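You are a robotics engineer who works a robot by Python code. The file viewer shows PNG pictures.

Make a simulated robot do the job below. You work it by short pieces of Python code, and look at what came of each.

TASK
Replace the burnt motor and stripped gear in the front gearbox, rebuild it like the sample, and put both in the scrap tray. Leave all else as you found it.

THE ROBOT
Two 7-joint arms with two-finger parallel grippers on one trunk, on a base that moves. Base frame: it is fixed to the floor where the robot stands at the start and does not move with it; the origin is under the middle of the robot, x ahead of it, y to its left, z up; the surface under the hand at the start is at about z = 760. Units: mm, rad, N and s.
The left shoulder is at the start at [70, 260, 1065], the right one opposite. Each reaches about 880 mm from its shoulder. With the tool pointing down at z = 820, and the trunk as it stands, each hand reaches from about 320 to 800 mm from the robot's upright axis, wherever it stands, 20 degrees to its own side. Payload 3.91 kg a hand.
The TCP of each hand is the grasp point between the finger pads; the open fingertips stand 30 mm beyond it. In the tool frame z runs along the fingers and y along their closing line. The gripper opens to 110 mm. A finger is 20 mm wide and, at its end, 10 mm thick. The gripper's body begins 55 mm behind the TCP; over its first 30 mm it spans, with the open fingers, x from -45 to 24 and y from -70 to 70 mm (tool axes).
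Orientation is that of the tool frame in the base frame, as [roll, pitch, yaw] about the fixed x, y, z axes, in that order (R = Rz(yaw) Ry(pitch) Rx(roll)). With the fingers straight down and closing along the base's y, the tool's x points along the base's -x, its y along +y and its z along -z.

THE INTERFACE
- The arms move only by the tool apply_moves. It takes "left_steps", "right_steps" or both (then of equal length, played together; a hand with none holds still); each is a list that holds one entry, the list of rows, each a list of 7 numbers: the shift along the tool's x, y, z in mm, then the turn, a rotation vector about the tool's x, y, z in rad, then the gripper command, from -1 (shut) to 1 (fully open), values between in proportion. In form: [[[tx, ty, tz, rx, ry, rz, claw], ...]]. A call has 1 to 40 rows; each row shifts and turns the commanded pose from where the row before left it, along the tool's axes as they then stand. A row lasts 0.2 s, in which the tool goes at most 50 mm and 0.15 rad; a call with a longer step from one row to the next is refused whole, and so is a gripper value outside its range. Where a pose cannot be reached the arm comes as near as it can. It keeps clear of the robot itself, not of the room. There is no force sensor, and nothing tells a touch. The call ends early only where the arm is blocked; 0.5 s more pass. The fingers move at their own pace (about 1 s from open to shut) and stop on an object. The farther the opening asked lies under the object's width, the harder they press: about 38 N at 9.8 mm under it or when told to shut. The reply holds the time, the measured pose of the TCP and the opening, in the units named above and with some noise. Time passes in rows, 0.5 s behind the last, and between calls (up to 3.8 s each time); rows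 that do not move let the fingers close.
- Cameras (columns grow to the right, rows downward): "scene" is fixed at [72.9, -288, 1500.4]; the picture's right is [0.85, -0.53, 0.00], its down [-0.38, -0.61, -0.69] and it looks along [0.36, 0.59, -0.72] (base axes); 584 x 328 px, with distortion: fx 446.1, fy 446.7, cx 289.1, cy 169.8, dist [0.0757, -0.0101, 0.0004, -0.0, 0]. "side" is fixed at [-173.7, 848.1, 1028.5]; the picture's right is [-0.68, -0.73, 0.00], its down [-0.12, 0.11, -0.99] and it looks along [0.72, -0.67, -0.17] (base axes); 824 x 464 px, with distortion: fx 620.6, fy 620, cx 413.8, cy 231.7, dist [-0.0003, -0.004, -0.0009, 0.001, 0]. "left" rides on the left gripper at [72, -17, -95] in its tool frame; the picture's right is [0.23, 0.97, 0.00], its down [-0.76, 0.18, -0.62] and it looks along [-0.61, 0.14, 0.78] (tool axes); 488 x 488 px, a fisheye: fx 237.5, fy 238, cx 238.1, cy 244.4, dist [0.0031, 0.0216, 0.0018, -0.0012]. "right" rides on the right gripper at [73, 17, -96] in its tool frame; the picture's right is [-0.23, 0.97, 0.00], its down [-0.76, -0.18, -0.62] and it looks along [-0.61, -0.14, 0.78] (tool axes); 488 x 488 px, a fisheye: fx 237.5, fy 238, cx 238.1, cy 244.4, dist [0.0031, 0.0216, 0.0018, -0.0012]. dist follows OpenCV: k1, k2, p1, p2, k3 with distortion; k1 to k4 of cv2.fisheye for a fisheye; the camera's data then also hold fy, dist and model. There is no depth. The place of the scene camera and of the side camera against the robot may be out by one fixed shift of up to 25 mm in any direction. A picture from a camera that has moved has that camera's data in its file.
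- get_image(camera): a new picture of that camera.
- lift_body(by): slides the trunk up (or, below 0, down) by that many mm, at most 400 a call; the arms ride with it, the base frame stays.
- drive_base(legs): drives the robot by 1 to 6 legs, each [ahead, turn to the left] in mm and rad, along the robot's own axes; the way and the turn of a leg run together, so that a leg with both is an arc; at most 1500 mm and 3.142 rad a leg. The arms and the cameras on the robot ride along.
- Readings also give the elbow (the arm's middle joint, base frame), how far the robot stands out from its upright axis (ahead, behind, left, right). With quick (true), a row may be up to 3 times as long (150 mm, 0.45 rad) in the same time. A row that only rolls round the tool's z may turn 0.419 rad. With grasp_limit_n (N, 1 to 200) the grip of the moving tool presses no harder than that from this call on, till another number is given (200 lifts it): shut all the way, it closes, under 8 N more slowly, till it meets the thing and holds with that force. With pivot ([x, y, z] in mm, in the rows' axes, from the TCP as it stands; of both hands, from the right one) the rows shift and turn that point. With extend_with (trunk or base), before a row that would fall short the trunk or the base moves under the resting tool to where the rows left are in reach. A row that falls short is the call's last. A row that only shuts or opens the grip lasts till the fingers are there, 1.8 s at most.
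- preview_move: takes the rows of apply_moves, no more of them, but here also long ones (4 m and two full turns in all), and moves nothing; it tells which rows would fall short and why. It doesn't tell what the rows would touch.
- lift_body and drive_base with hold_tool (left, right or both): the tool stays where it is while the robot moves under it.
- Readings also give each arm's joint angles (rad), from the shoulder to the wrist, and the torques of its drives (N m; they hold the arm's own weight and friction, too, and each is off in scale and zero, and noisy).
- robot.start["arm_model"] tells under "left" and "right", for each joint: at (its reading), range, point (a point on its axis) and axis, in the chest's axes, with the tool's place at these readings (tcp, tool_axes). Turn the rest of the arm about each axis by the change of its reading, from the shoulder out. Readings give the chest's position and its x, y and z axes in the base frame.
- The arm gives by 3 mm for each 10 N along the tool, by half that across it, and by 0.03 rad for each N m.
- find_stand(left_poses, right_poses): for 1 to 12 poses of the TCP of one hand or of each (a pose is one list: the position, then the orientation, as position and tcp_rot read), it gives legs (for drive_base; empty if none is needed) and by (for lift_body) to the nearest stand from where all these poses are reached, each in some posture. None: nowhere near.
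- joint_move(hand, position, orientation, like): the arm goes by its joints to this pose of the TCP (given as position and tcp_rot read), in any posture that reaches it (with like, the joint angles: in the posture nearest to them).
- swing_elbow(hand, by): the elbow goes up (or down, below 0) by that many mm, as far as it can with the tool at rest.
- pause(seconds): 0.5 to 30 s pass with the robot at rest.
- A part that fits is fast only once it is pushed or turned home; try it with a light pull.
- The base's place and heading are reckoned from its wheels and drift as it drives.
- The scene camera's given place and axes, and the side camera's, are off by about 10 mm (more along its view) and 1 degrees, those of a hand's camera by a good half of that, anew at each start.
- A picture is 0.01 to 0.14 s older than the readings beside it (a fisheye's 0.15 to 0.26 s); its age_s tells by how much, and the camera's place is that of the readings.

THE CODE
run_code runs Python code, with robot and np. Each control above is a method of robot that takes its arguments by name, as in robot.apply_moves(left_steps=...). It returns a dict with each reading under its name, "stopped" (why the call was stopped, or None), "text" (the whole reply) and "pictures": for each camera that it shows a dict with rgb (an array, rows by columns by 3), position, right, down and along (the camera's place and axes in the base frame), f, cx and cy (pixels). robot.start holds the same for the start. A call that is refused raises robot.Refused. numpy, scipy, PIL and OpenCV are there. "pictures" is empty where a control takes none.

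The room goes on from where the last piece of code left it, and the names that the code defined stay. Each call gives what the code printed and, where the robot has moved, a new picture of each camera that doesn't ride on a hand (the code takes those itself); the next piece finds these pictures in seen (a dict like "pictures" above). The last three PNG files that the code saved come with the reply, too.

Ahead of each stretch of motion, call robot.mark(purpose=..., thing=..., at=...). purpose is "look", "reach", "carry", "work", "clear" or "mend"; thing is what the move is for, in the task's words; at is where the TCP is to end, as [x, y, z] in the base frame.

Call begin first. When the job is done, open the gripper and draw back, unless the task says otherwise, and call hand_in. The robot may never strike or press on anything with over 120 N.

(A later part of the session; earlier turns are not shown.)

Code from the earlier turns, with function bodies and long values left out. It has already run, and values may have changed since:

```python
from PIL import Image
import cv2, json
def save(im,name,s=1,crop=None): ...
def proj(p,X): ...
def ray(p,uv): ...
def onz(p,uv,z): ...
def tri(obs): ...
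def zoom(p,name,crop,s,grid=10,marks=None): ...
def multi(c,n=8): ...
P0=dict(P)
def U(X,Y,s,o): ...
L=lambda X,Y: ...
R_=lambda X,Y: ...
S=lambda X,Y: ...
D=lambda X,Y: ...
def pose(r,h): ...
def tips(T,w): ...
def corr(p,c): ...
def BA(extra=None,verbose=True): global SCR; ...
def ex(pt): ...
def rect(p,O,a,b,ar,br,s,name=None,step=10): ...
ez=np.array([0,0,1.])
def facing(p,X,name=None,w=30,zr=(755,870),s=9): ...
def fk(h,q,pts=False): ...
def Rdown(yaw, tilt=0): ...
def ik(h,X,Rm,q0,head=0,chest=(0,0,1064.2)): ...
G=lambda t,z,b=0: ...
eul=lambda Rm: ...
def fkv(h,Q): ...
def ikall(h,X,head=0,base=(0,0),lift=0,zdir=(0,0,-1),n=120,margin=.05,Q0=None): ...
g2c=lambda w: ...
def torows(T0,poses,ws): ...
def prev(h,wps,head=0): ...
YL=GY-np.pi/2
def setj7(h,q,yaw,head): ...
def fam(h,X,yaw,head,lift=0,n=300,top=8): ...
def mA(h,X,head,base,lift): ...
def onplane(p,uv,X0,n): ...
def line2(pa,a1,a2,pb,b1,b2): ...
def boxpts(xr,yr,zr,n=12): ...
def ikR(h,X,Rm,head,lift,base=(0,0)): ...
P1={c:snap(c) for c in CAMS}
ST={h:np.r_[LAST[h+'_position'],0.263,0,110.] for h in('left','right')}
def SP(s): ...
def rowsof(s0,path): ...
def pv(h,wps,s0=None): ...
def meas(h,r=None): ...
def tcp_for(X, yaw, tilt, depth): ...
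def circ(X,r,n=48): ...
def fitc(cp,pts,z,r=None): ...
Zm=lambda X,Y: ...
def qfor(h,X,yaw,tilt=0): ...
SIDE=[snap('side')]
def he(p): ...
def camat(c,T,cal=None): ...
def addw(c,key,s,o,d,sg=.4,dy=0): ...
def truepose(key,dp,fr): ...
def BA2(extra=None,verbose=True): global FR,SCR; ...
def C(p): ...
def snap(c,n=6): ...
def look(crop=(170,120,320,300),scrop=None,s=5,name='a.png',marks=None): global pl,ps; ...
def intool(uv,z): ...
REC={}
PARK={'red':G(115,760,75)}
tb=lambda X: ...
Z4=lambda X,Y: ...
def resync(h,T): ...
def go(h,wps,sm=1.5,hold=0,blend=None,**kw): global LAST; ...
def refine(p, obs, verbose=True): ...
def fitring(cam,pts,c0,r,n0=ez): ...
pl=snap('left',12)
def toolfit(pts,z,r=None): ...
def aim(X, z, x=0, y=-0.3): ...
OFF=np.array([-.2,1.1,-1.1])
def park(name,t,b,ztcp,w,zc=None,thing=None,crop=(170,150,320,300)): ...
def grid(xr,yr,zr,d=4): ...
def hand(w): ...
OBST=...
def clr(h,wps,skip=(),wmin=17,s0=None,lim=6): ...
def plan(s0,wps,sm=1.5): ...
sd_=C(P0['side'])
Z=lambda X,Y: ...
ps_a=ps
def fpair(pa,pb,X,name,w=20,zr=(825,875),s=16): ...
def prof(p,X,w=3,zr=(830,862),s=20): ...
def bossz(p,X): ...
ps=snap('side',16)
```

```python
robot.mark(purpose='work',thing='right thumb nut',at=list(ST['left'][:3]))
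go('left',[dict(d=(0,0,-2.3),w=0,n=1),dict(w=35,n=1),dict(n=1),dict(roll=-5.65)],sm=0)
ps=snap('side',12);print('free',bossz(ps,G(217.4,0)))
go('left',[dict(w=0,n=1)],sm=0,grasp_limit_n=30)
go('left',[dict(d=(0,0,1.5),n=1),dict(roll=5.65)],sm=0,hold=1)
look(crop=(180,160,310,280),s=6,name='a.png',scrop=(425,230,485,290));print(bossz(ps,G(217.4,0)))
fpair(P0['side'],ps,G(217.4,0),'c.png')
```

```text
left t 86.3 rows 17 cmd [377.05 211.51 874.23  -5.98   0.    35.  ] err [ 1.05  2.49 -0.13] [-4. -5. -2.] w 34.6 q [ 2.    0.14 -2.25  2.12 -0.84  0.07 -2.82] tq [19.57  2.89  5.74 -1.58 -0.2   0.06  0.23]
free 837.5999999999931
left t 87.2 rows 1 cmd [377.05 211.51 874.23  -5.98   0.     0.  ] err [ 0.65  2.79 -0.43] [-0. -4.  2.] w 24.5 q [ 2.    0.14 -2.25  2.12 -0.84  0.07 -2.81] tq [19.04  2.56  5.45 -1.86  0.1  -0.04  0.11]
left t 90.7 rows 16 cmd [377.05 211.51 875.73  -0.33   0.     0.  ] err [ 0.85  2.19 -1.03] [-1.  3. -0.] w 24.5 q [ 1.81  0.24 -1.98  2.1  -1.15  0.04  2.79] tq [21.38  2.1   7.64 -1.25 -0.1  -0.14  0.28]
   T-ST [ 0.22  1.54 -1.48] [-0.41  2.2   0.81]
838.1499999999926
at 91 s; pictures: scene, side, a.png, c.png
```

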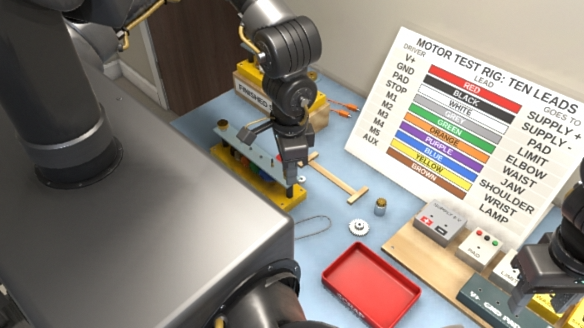

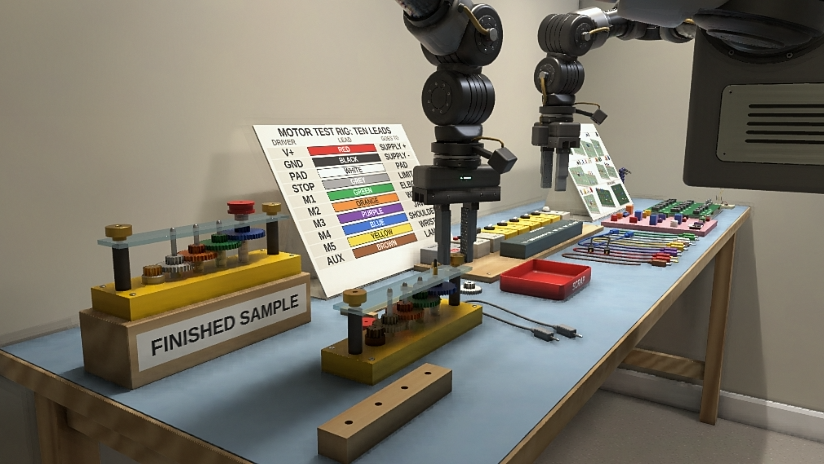

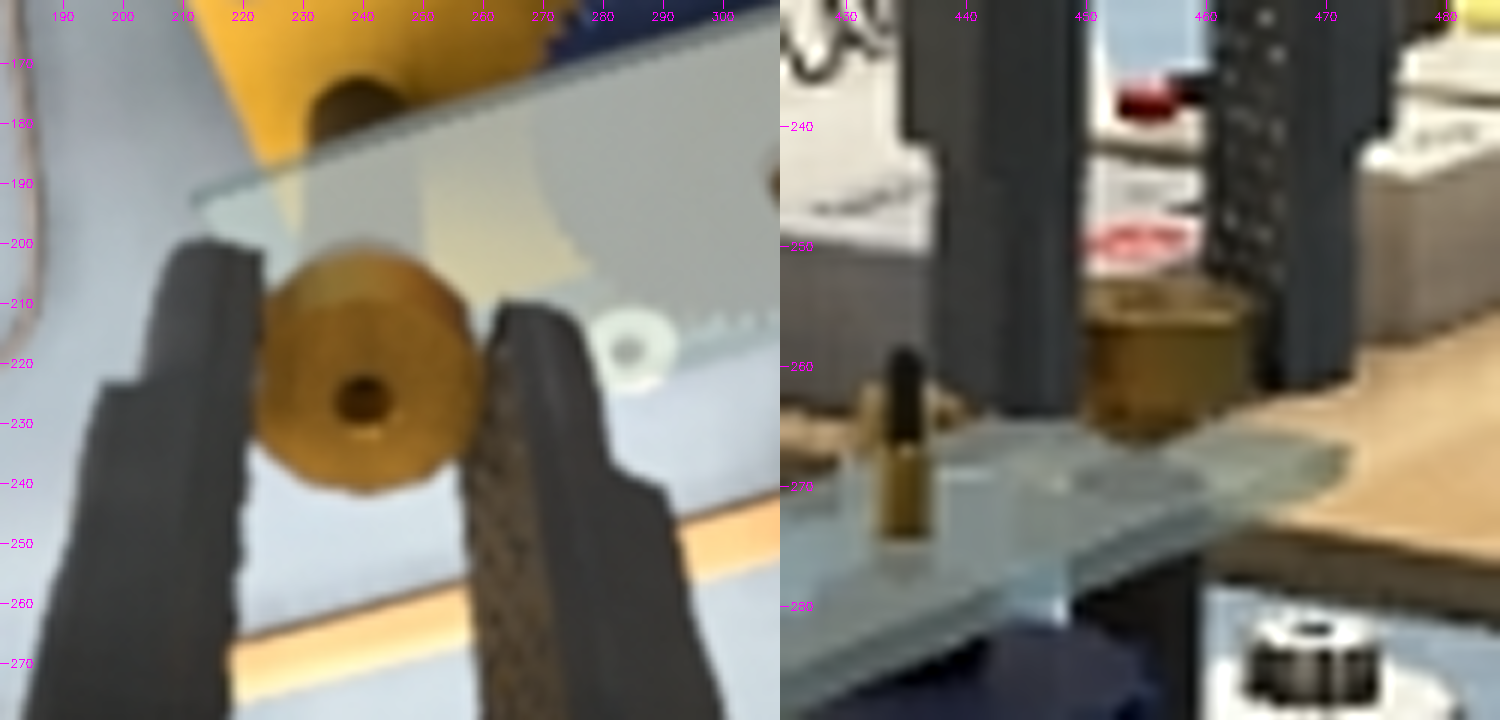

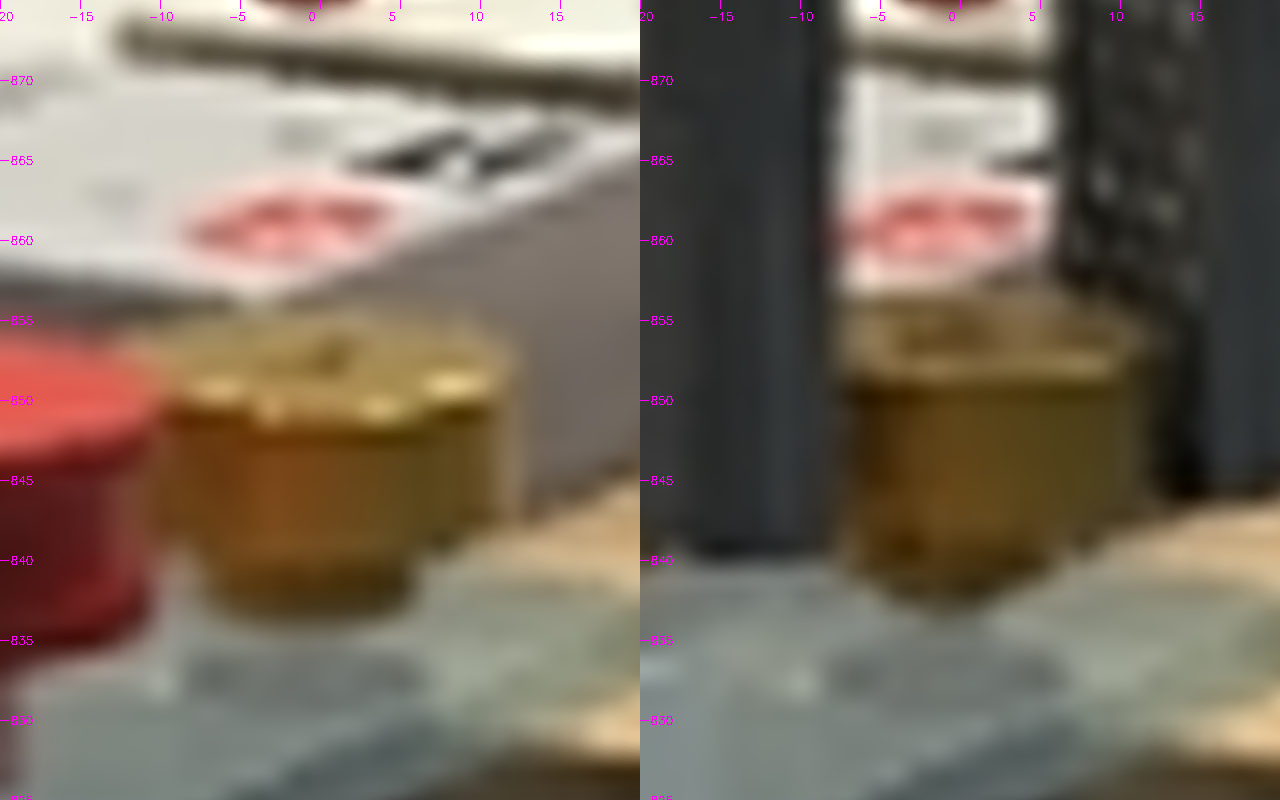

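```python
go('left',[dict(d=(0,0,3),v=1.5)],sm=0,hold=1)
look(crop=(180,160,310,280),s=6,name='a.png',scrop=(425,230,485,290))
```

```text
left t 91.4 rows 3 cmd [377.05 211.51 878.73  -0.33   0.     0.  ] err [ 0.85  2.19 -4.03] [-1.  3. -0.] w 24.5 q [ 1.82  0.24 -1.98  2.1  -1.15  0.04  2.79] tq [22.44  2.36  8.48 -2.1  -0.13 -0.28  0.13]
   T-ST [ 0.21  1.58 -4.49] [-0.59  2.32  0.86]
at 91 s; pictures: scene, side, a.png
```

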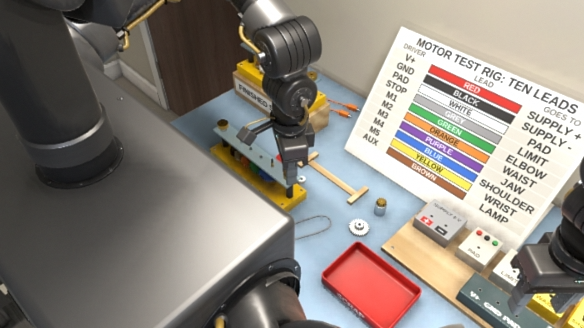

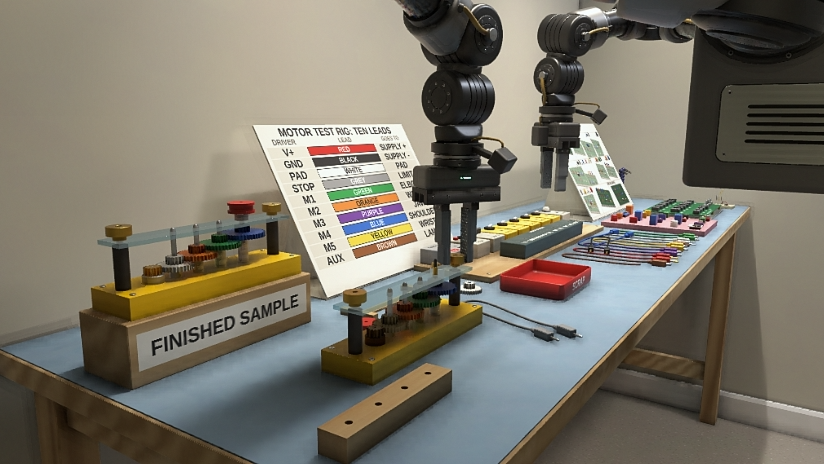

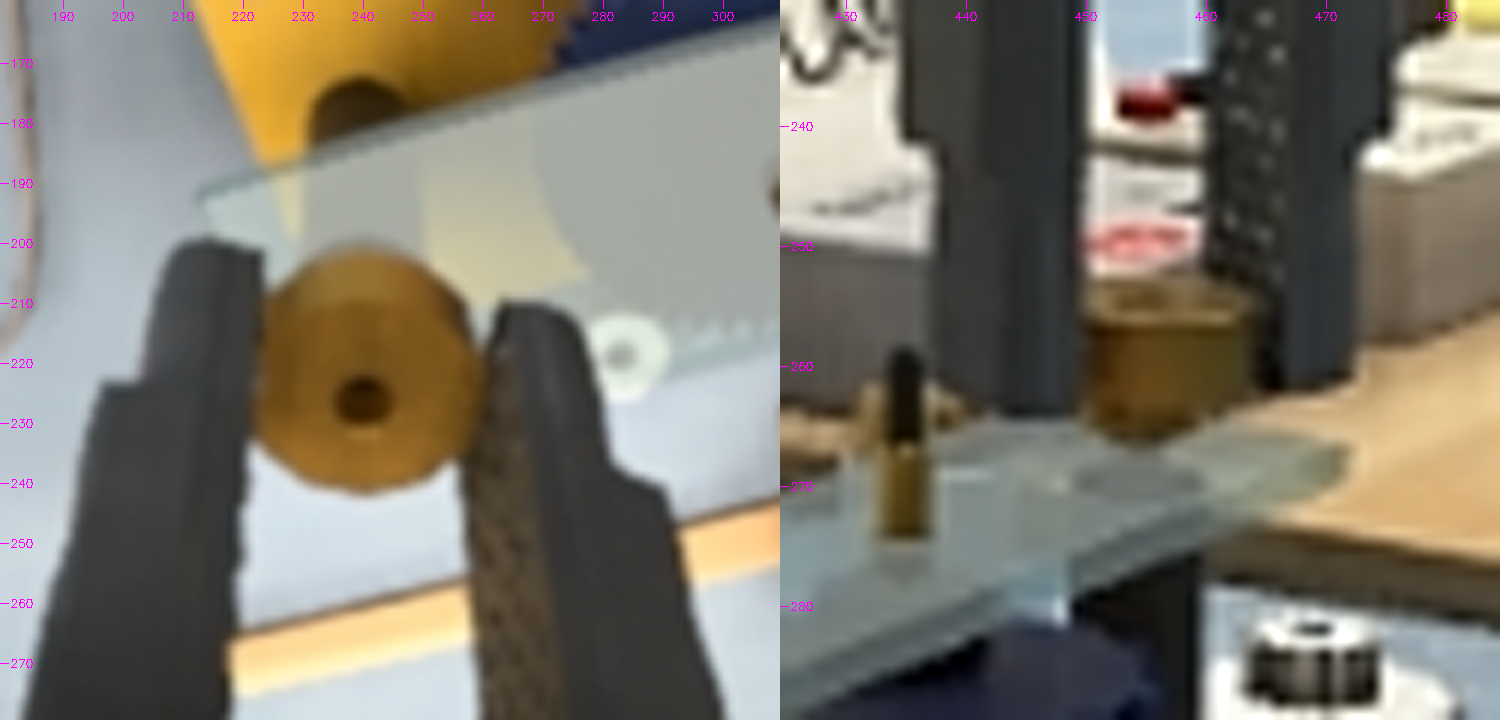

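```python
def zerr():
    p=snap('left',1);return p['T'][0][2]-ST['left'][2]
def unscrew(zg,total,nmax,stroke=5.7,first=False):
    for i in range(nmax):
        if not(first and i==0):
            go('left',[dict(z=zg,w=0,n=1),dict(w=35,n=1),dict(n=1),dict(roll=-stroke)],sm=0)
        go('left',[dict(w=0,n=1)],sm=0,grasp_limit_n=30)
        e0=zerr()
        go('left',[dict(d=(0,0,3.6),n=1),dict(roll=stroke)],sm=0)
        total+=stroke;e1=zerr();zg+=stroke/2/np.pi
        print('  total',round(total,2),'rise',round(3.6+e1-e0,2),'e',round(e0,2),round(e1,2))
        if e1>-2.0 and 3.6+e1-e0>2.2: return True,zg,total
    return False,zg,total
free,zg,tot=unscrew(875.4,11.22,2)
look(crop=(180,160,310,280),s=6,name='a.png',scrop=(425,230,485,290));fpair(P0['side'],ps,G(217.4,0),'c.png')
```

```text
left t 95.6 rows 17 cmd [377.05 211.51 875.4   -6.03   0.    35.  ] err [-0.55  0.39 -0.7 ] [-2. -6. -4.] w 35.3 q [ 2.    0.14 -2.25  2.12 -0.84  0.07 -2.87] tq [19.38  2.32  5.46 -1.79 -0.06  0.02  0.25]
left t 96.6 rows 1 cmd [377.05 211.51 875.4   -6.03   0.     0.  ] err [-0.35  0.19 -0.8 ] [-2. -6. -4.] w 24.5 q [ 2.    0.14 -2.25  2.12 -0.84  0.07 -2.87] tq [19.56  1.32  5.58 -2.19 -0.1  -0.1   0.16]
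left t 100.2 rows 15 cmd [377.05 211.51 879.    -0.33   0.     0.  ] err [ 0.35  2.39 -3.5 ] [-1. -1. -2.] w 24.5 q [ 1.82  0.24 -1.98  2.11 -1.15  0.04  2.8 ] tq [23.54  1.97  8.91 -2.68 -0.35 -0.22  0.28]
  total 16.92 rise 1.26 e -0.92 -3.26
left t 104.5 rows 17 cmd [377.05 211.51 876.31  -6.03   0.    35.  ] err [ 0.15  2.49 -1.31] [ 0. -3. -4.] w 35.2 q [ 2.    0.14 -2.24  2.12 -0.85  0.08 -2.87] tq [19.8   1.85  6.01 -1.42 -0.25 -0.05  0.22]
left t 105.4 rows 1 cmd [377.05 211.51 876.31  -6.03   0.     0.  ] err [-0.55  1.59 -1.81] [ 0. -3. -4.] w 24.7 q [ 2.    0.14 -2.24  2.12 -0.85  0.08 -2.87] tq [19.13  1.68  4.54 -1.   -0.53  0.21  0.25]
left t 108.9 rows 15 cmd [377.05 211.51 879.91  -0.33   0.     0.  ] err [-0.35  2.19 -3.71] [1. 2. 2.] w 24.7 q [ 1.82  0.24 -1.98  2.1  -1.15  0.04  2.8 ] tq [23.13  2.13  8.65 -1.97  0.   -0.41  0.23]
  total 22.62 rise 2.08 e -2.0 -3.52
   T-ST [-0.09  1.69 -3.52] [0.74 0.83 0.74]
at 109 s; pictures: scene, side, a.png, c.png
```

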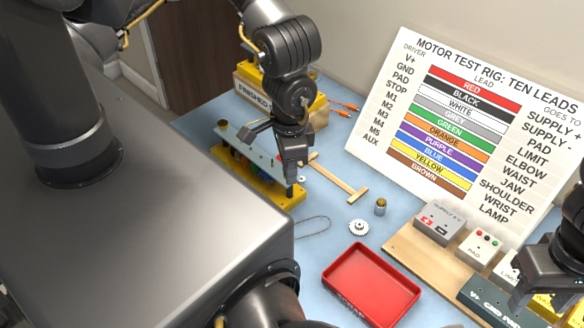

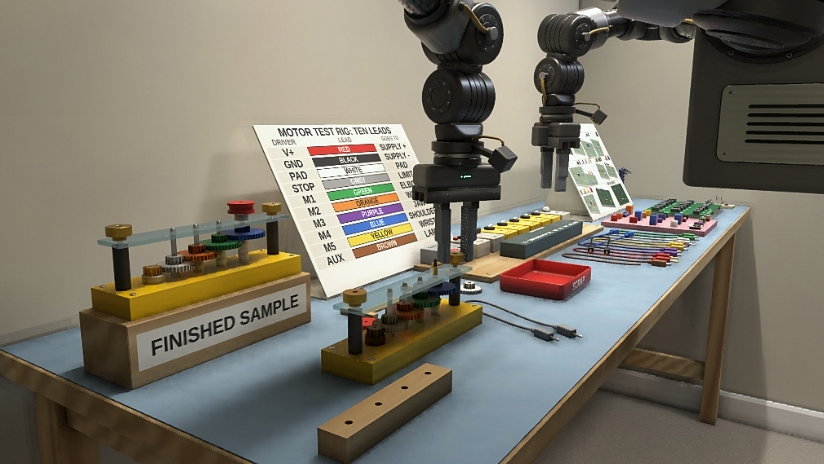

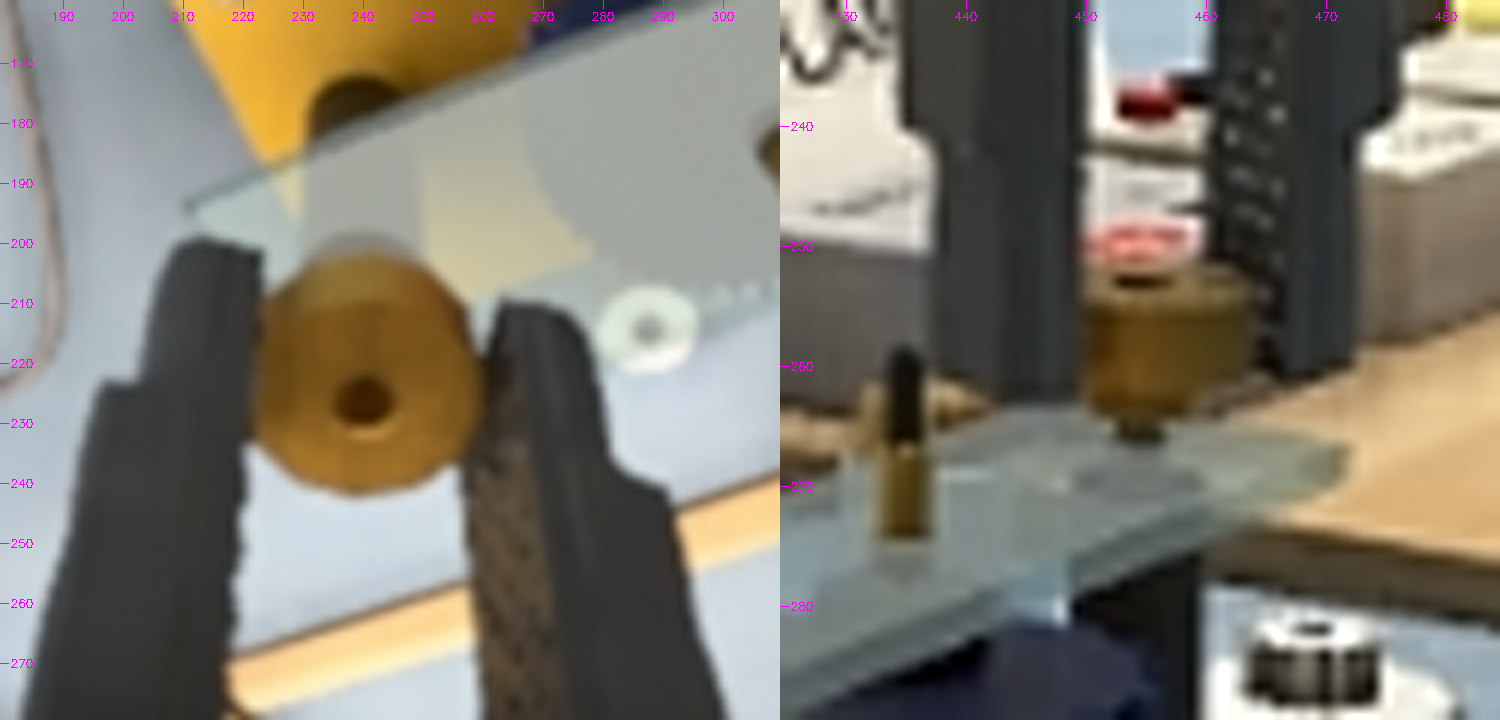

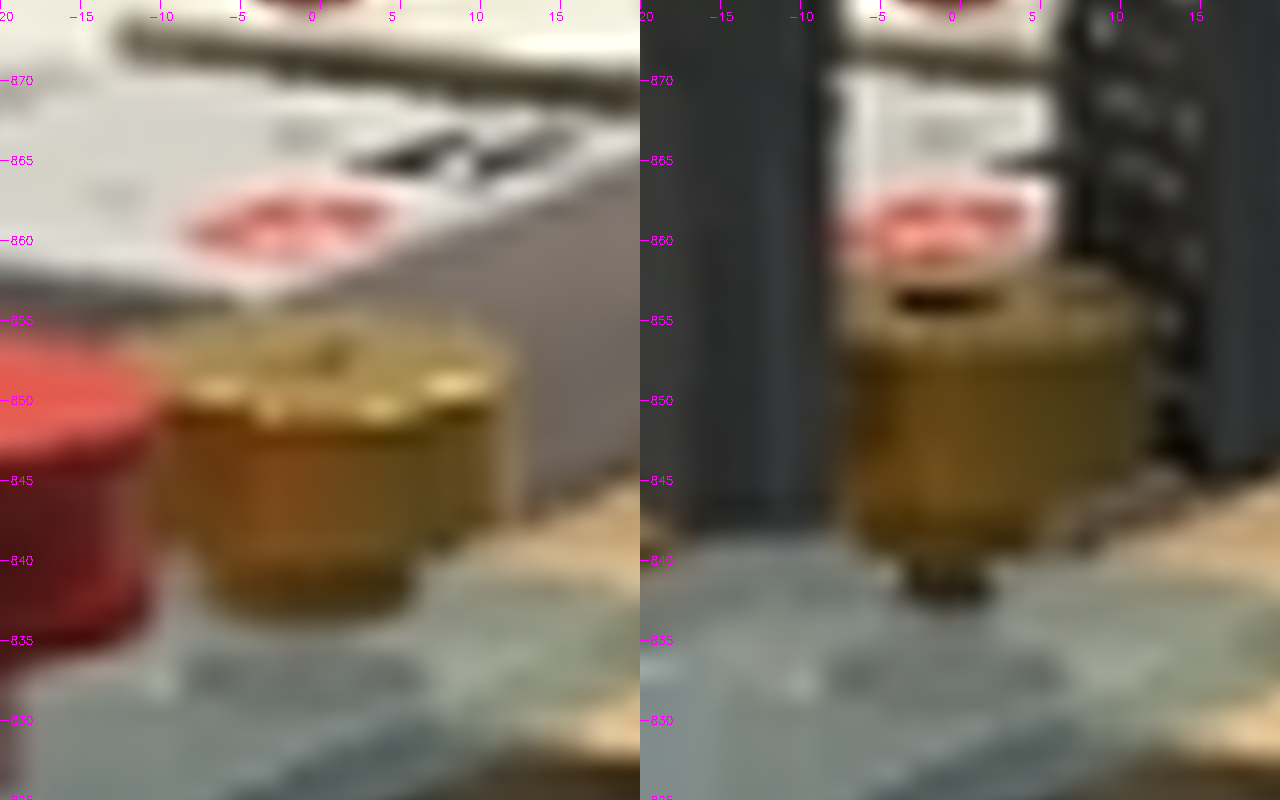

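```python
import io,contextlib
def quiet(f,*a,**k):
    b=io.StringIO()
    try:
        with contextlib.redirect_stdout(b): r=f(*a,**k)
    except Exception: print(b.getvalue());raise
    print('\n'.join(l for l in b.getvalue().split('\n') if not l.startswith('left t')));return r
free,zg,tot=quiet(unscrew,zg,tot,4);print(free,zg,tot)
look(crop=(180,160,310,280),s=6,name='a.png',scrop=(425,230,485,290));fpair(P0['side'],ps,G(217.4,0),'c.png')
```

```text
total 28.32 rise 2.7 e -1.58 -2.49
  total 34.02 rise 4.27 e -1.58 -0.91

True 879.0287327024952 34.02
   T-ST [-0.15  1.35 -0.91] [ 2.6   0.1  -0.64]
at 126 s; pictures: scene, side, a.png, c.png
```

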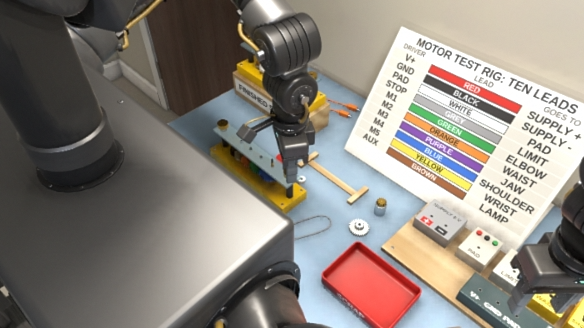

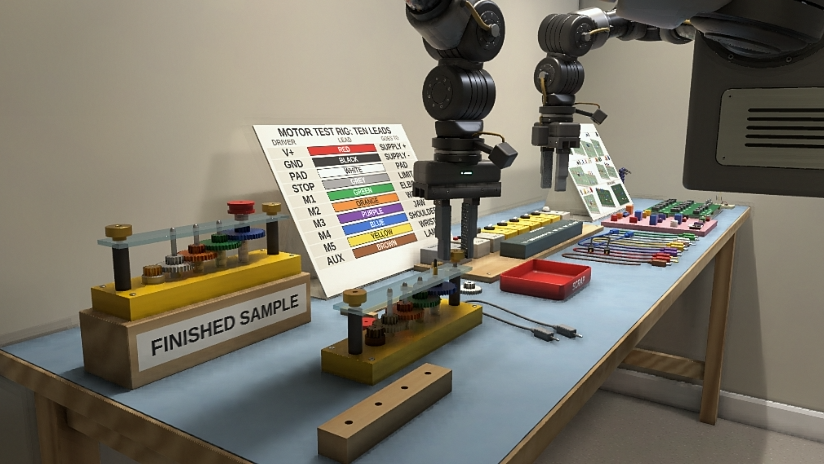

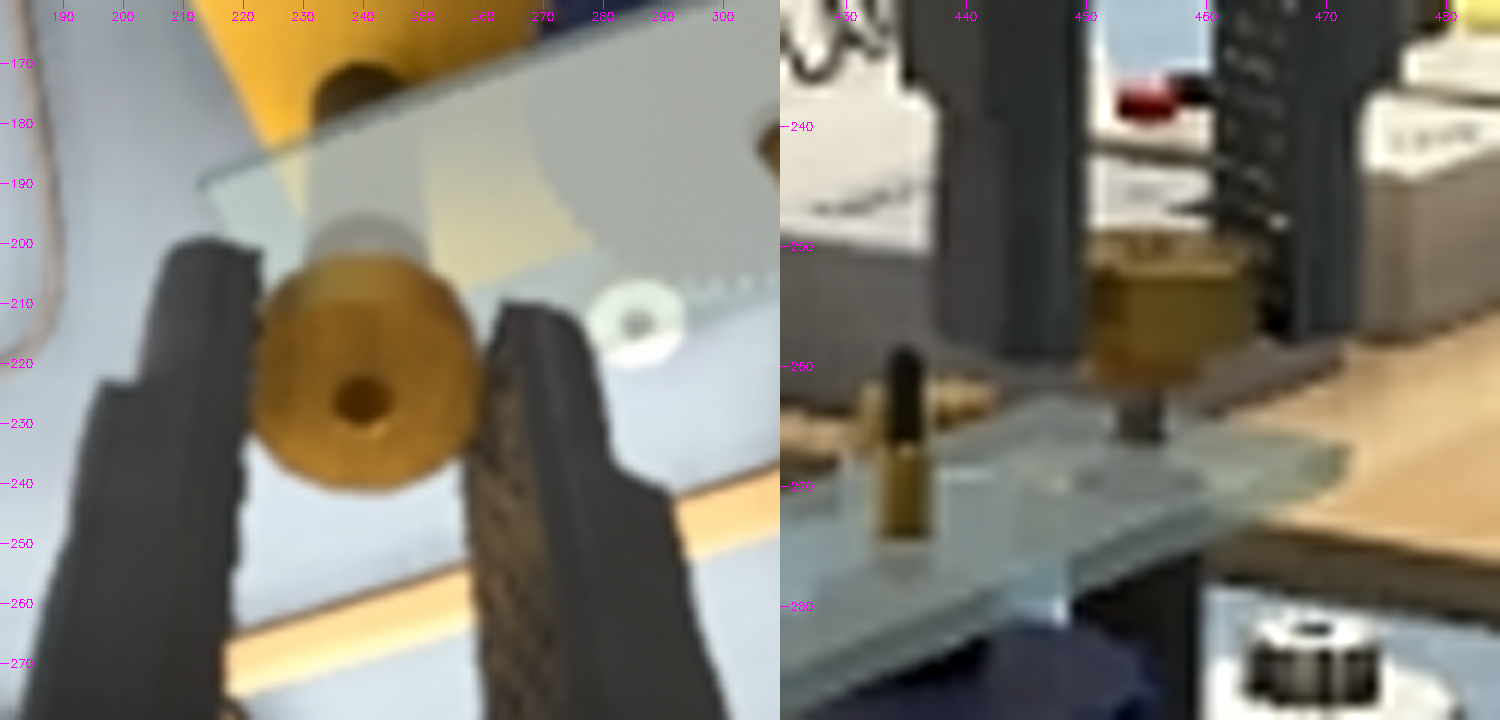

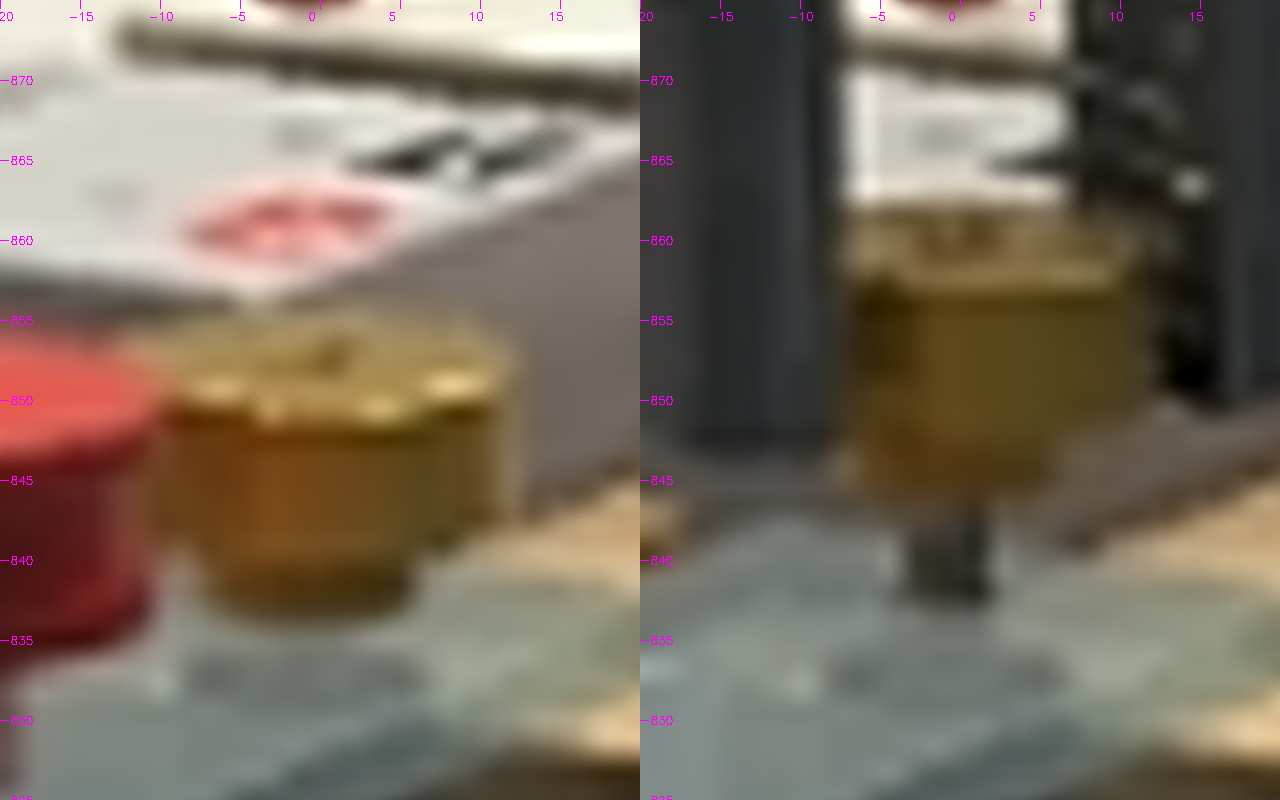

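```python
REC['nutR']['off']=dict(ST=ST['left'].copy(),pl=pl,ps=ps)
robot.mark(purpose='work',thing='right thumb nut',at=list(ST['left'][:3]+[0,0,16]))
go('left',[dict(d=(0,0,16),v=5)],sm=1)
look(crop=(180,160,310,280),s=6,name='a.png',scrop=(425,220,485,280));fpair(P0['side'],ps,G(217.4,0),'c.png',zr=(830,885))
del OBST['nutR']
for yaw in(-.33,-.8,-1.35):
    p=G(258,795.3,62)-OFF
    print(yaw);clr('left',[dict(p=np.r_[p[:2],897],yaw=yaw),dict(p=p),dict(w=38)],lim=15)
```

```text
left t 127.0 rows 5 cmd [377.05 211.51 897.72  -0.33   0.     0.  ] err [-1.25 -0.61 -1.12] [ 3.  2. -2.] w 24.7 q [ 1.89  0.24 -1.97  2.12 -1.15  0.1   2.81] tq [19.95  2.1   6.92 -1.86 -0.14  0.02  0.21]
   T-ST [-0.81 -0.35 -1.19] [ 3.42  1.48 -3.92]
-0.33
   near: {'studR': 14.3}
-0.8
   near: {'studR': 14.4}
-1.35
   near: {'studR': 14.3, 'plate': 12.6}
at 127 s; pictures: scene, side, a.png, c.png
```

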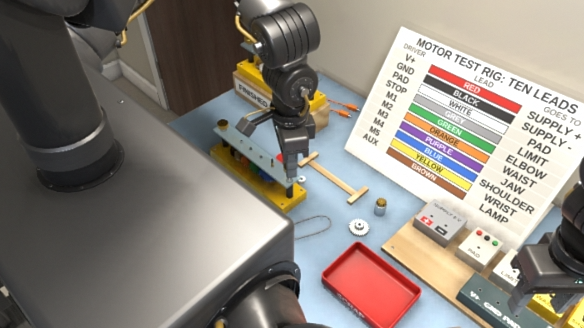

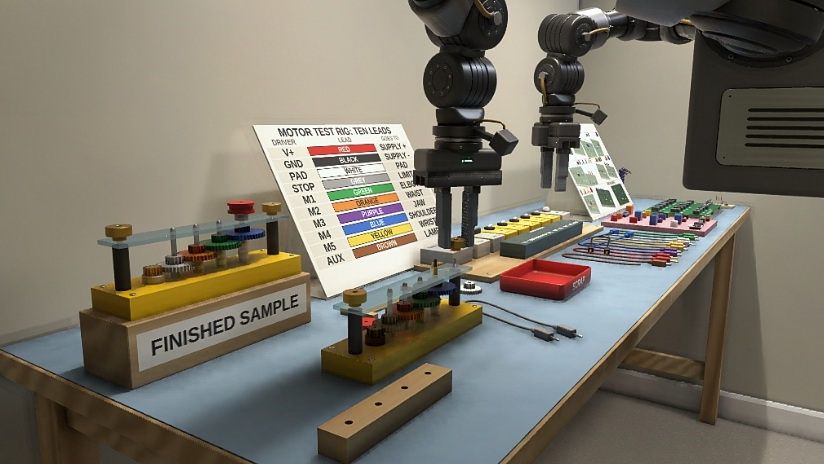

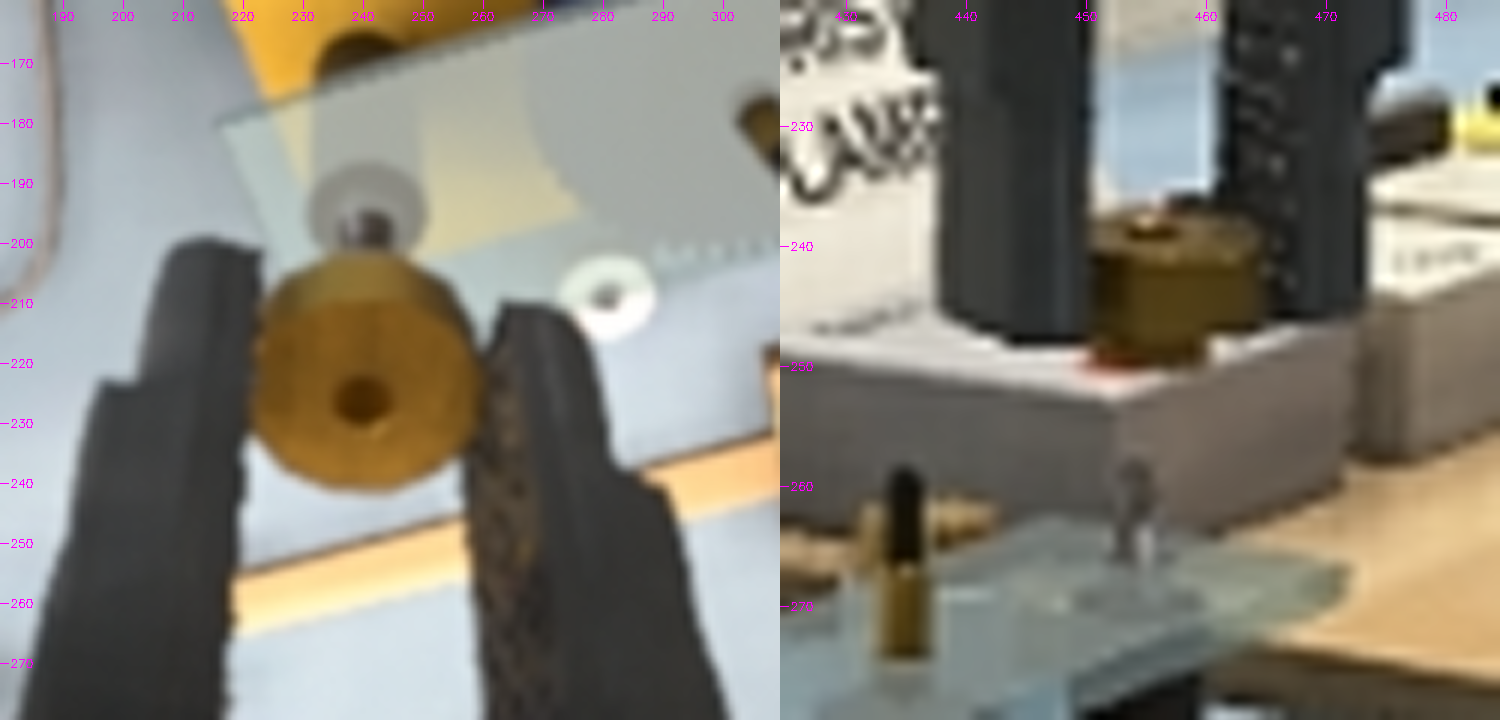

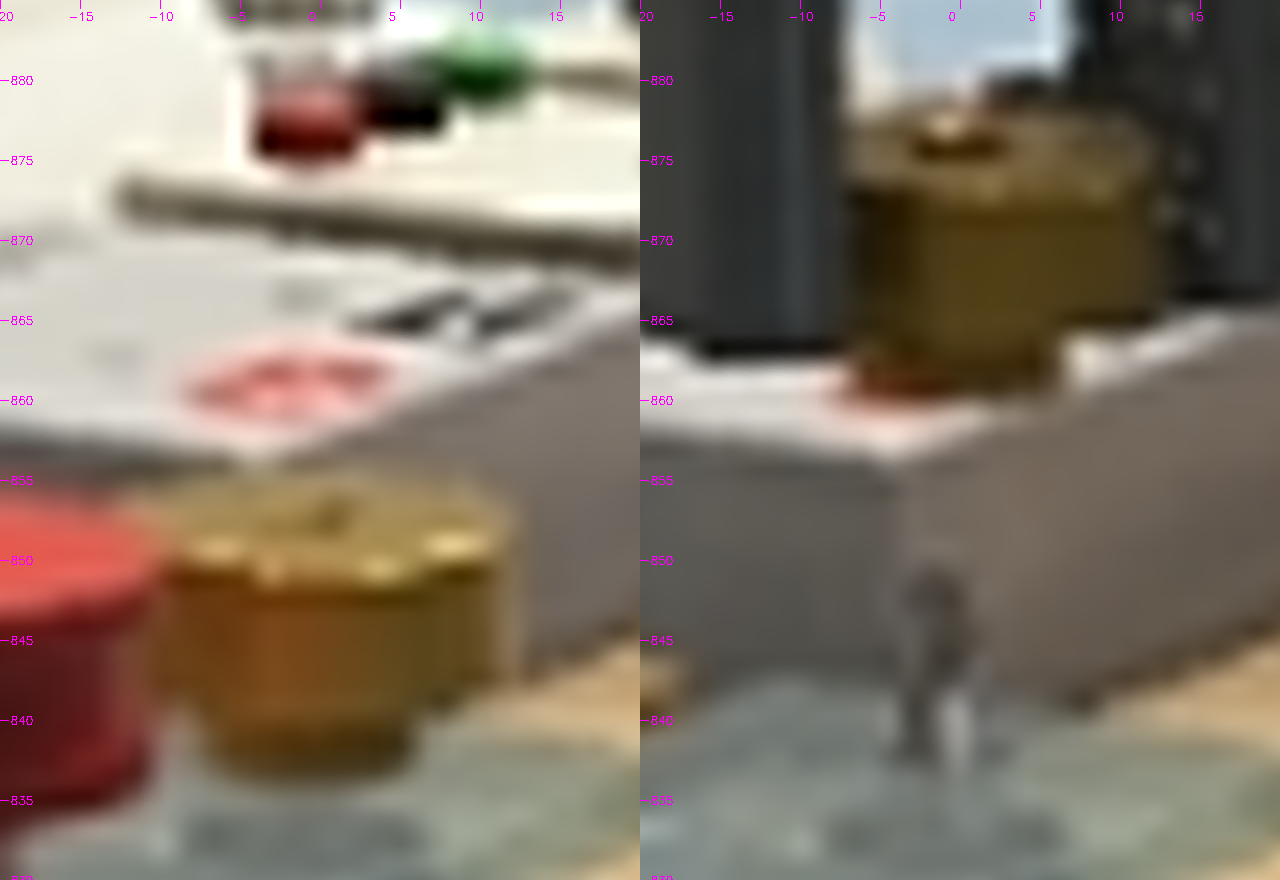

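```python
def park(name,t,b,ztcp,w,zc=None,thing=None,crop=(170,150,320,300),yaw=None,skip=(),pre=[]):
    p=G(t,ztcp,b)-OFF;thing=thing or name
    zc=zc or ST['left'][2];y0=ST['left'][3];yaw=y0 if yaw is None else yaw
    W=pre+[dict(p=np.r_[p[:2],zc],v=32,yaw=y0+(yaw-y0)*.6,om=.145),dict(p=p+[0,0,22],v=32,yaw=yaw,om=.145),dict(p=p+[0,0,4],v=12),dict(p=p,v=3.5)]
    near=clr('left',W+[dict(w=w)],skip=skip)
    assert all(v>2 for v in near.values())
    PARK[name]=G(t,760,b)
    robot.mark(purpose='carry',thing=thing,at=list(p))
    go('left',W,sm=1.3)
    robot.mark(purpose='clear',thing=thing,at=list(p+[0,0,90]))
    go('left',[dict(w=w,n=1)],sm=0)
    look(crop=crop,name='a.png');REC.setdefault(name,{})['park']=dict(ST=ST['left'].copy(),pl=pl)
park('nutR',258,62,795.3,38,thing='right thumb nut',yaw=YL)
OBST['nutRp']=(258,62,13,760,775)
W=[dict(z=830,v=18),dict(z=905,yaw=YL-.3,v=30,om=.145),dict(p=G(20,905)-OFF,yaw=YL-1.5,w=42,om=.145),dict(p=G(0,889)-OFF,yaw=YL-1.9,om=.145),dict(roll=-2.15)]
clr('left',W);pv('left',W)
```

```text
near: {}
left t 129.6 rows 11 cmd [446.36 186.25 796.4   -1.35   0.     0.  ] err [-1.16  1.25 -0.2 ] [ 6. -0.  2.] w 24.7 q [ 1.71  0.06 -2.17  1.72 -0.98  0.06  1.59] tq [22.    0.73  6.34 -1.94 -0.1   0.09  0.16]
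left t 130.1 rows 1 cmd [446.36 186.25 796.4   -1.35   0.    38.  ] err [-0.96  1.25 -0.5 ] [ 6. -0.  2.] w 37.6 q [ 1.71  0.06 -2.17  1.72 -0.98  0.06  1.59] tq [21.93  1.58  6.3  -1.86 -0.11 -0.01  0.22]
   T-ST [-0.79  1.44 -0.73] [ 6.04 -0.95  2.26]
   near: {'nutRp': 6.0}
23 rows: every row is in reach
at 130 s; pictures: scene, side, a.png
```

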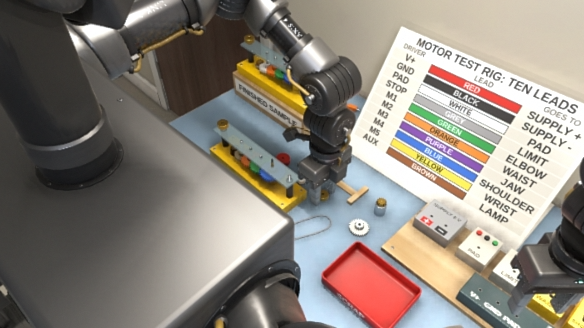

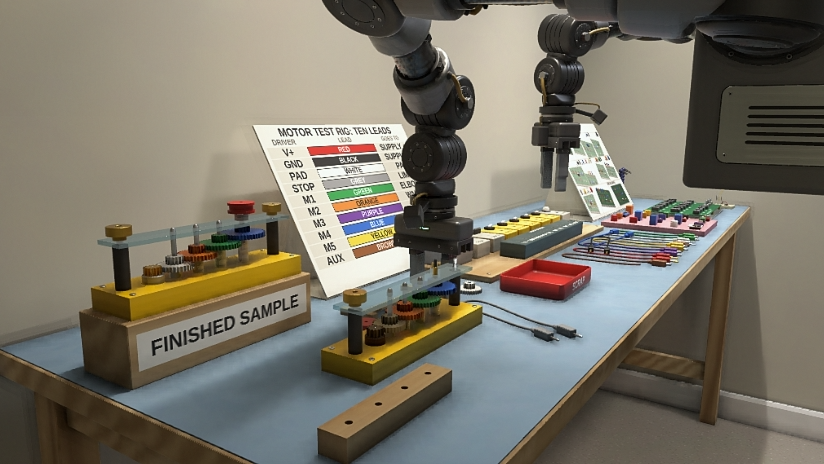

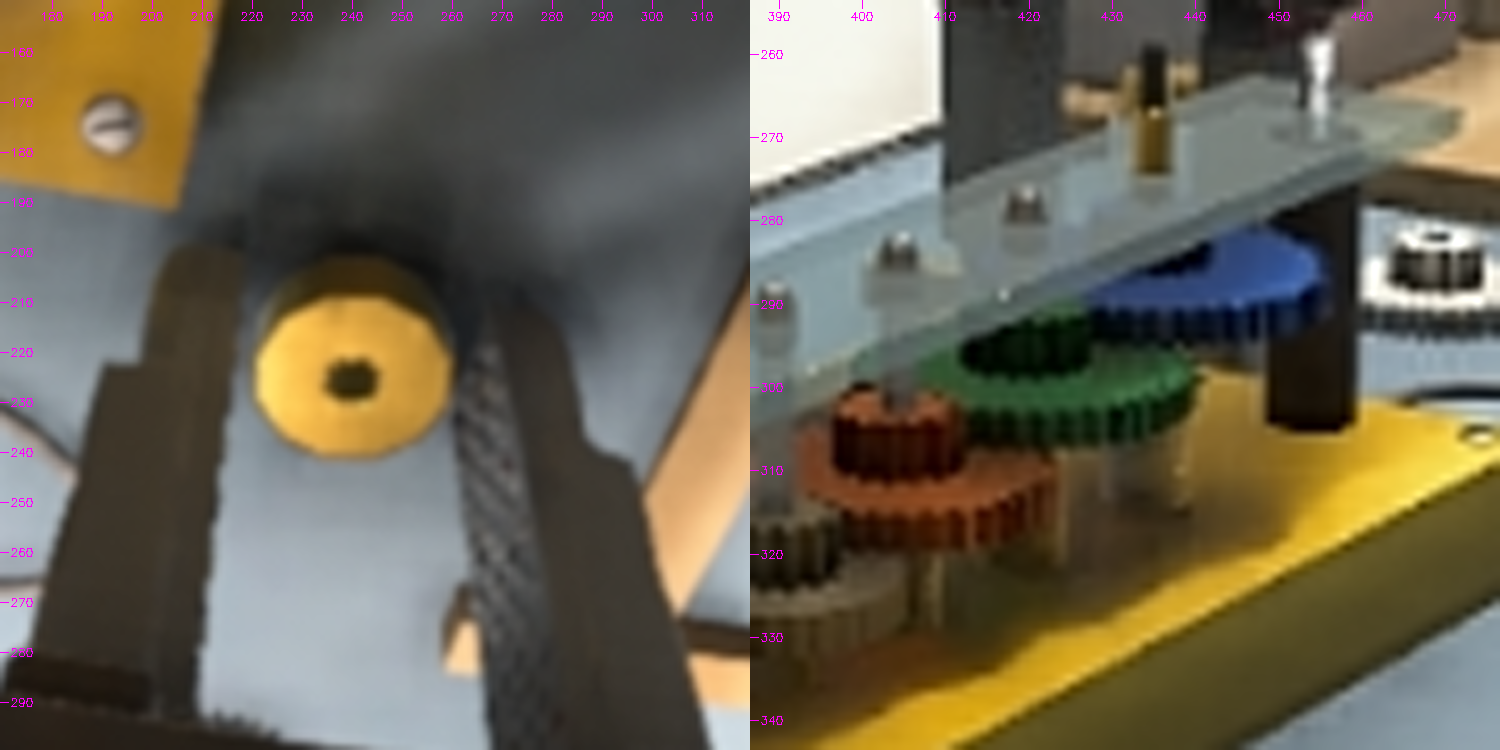

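```python
robot.mark(purpose='reach',thing='left thumb nut',at=list(G(0,872)))
go('left',W,hold=1)
look(crop=(160,120,330,290))
```

```text
left t 135.4 rows 24 cmd [329.08 424.27 890.1   -5.4    0.    42.  ] err [-1.38  1.03 -1.7 ] [ 0.  0. -2.] w 41.8 q [ 1.99  0.81 -2.2   2.19 -1.15  0.05 -2.81] tq [16.3  -2.89  6.65 -1.5  -0.13 -0.12  0.25]
   T-ST [-0.31  1.59 -1.99] [ 1.08 -0.12 -1.71]
at 135 s; pictures: scene, side, a.png
```

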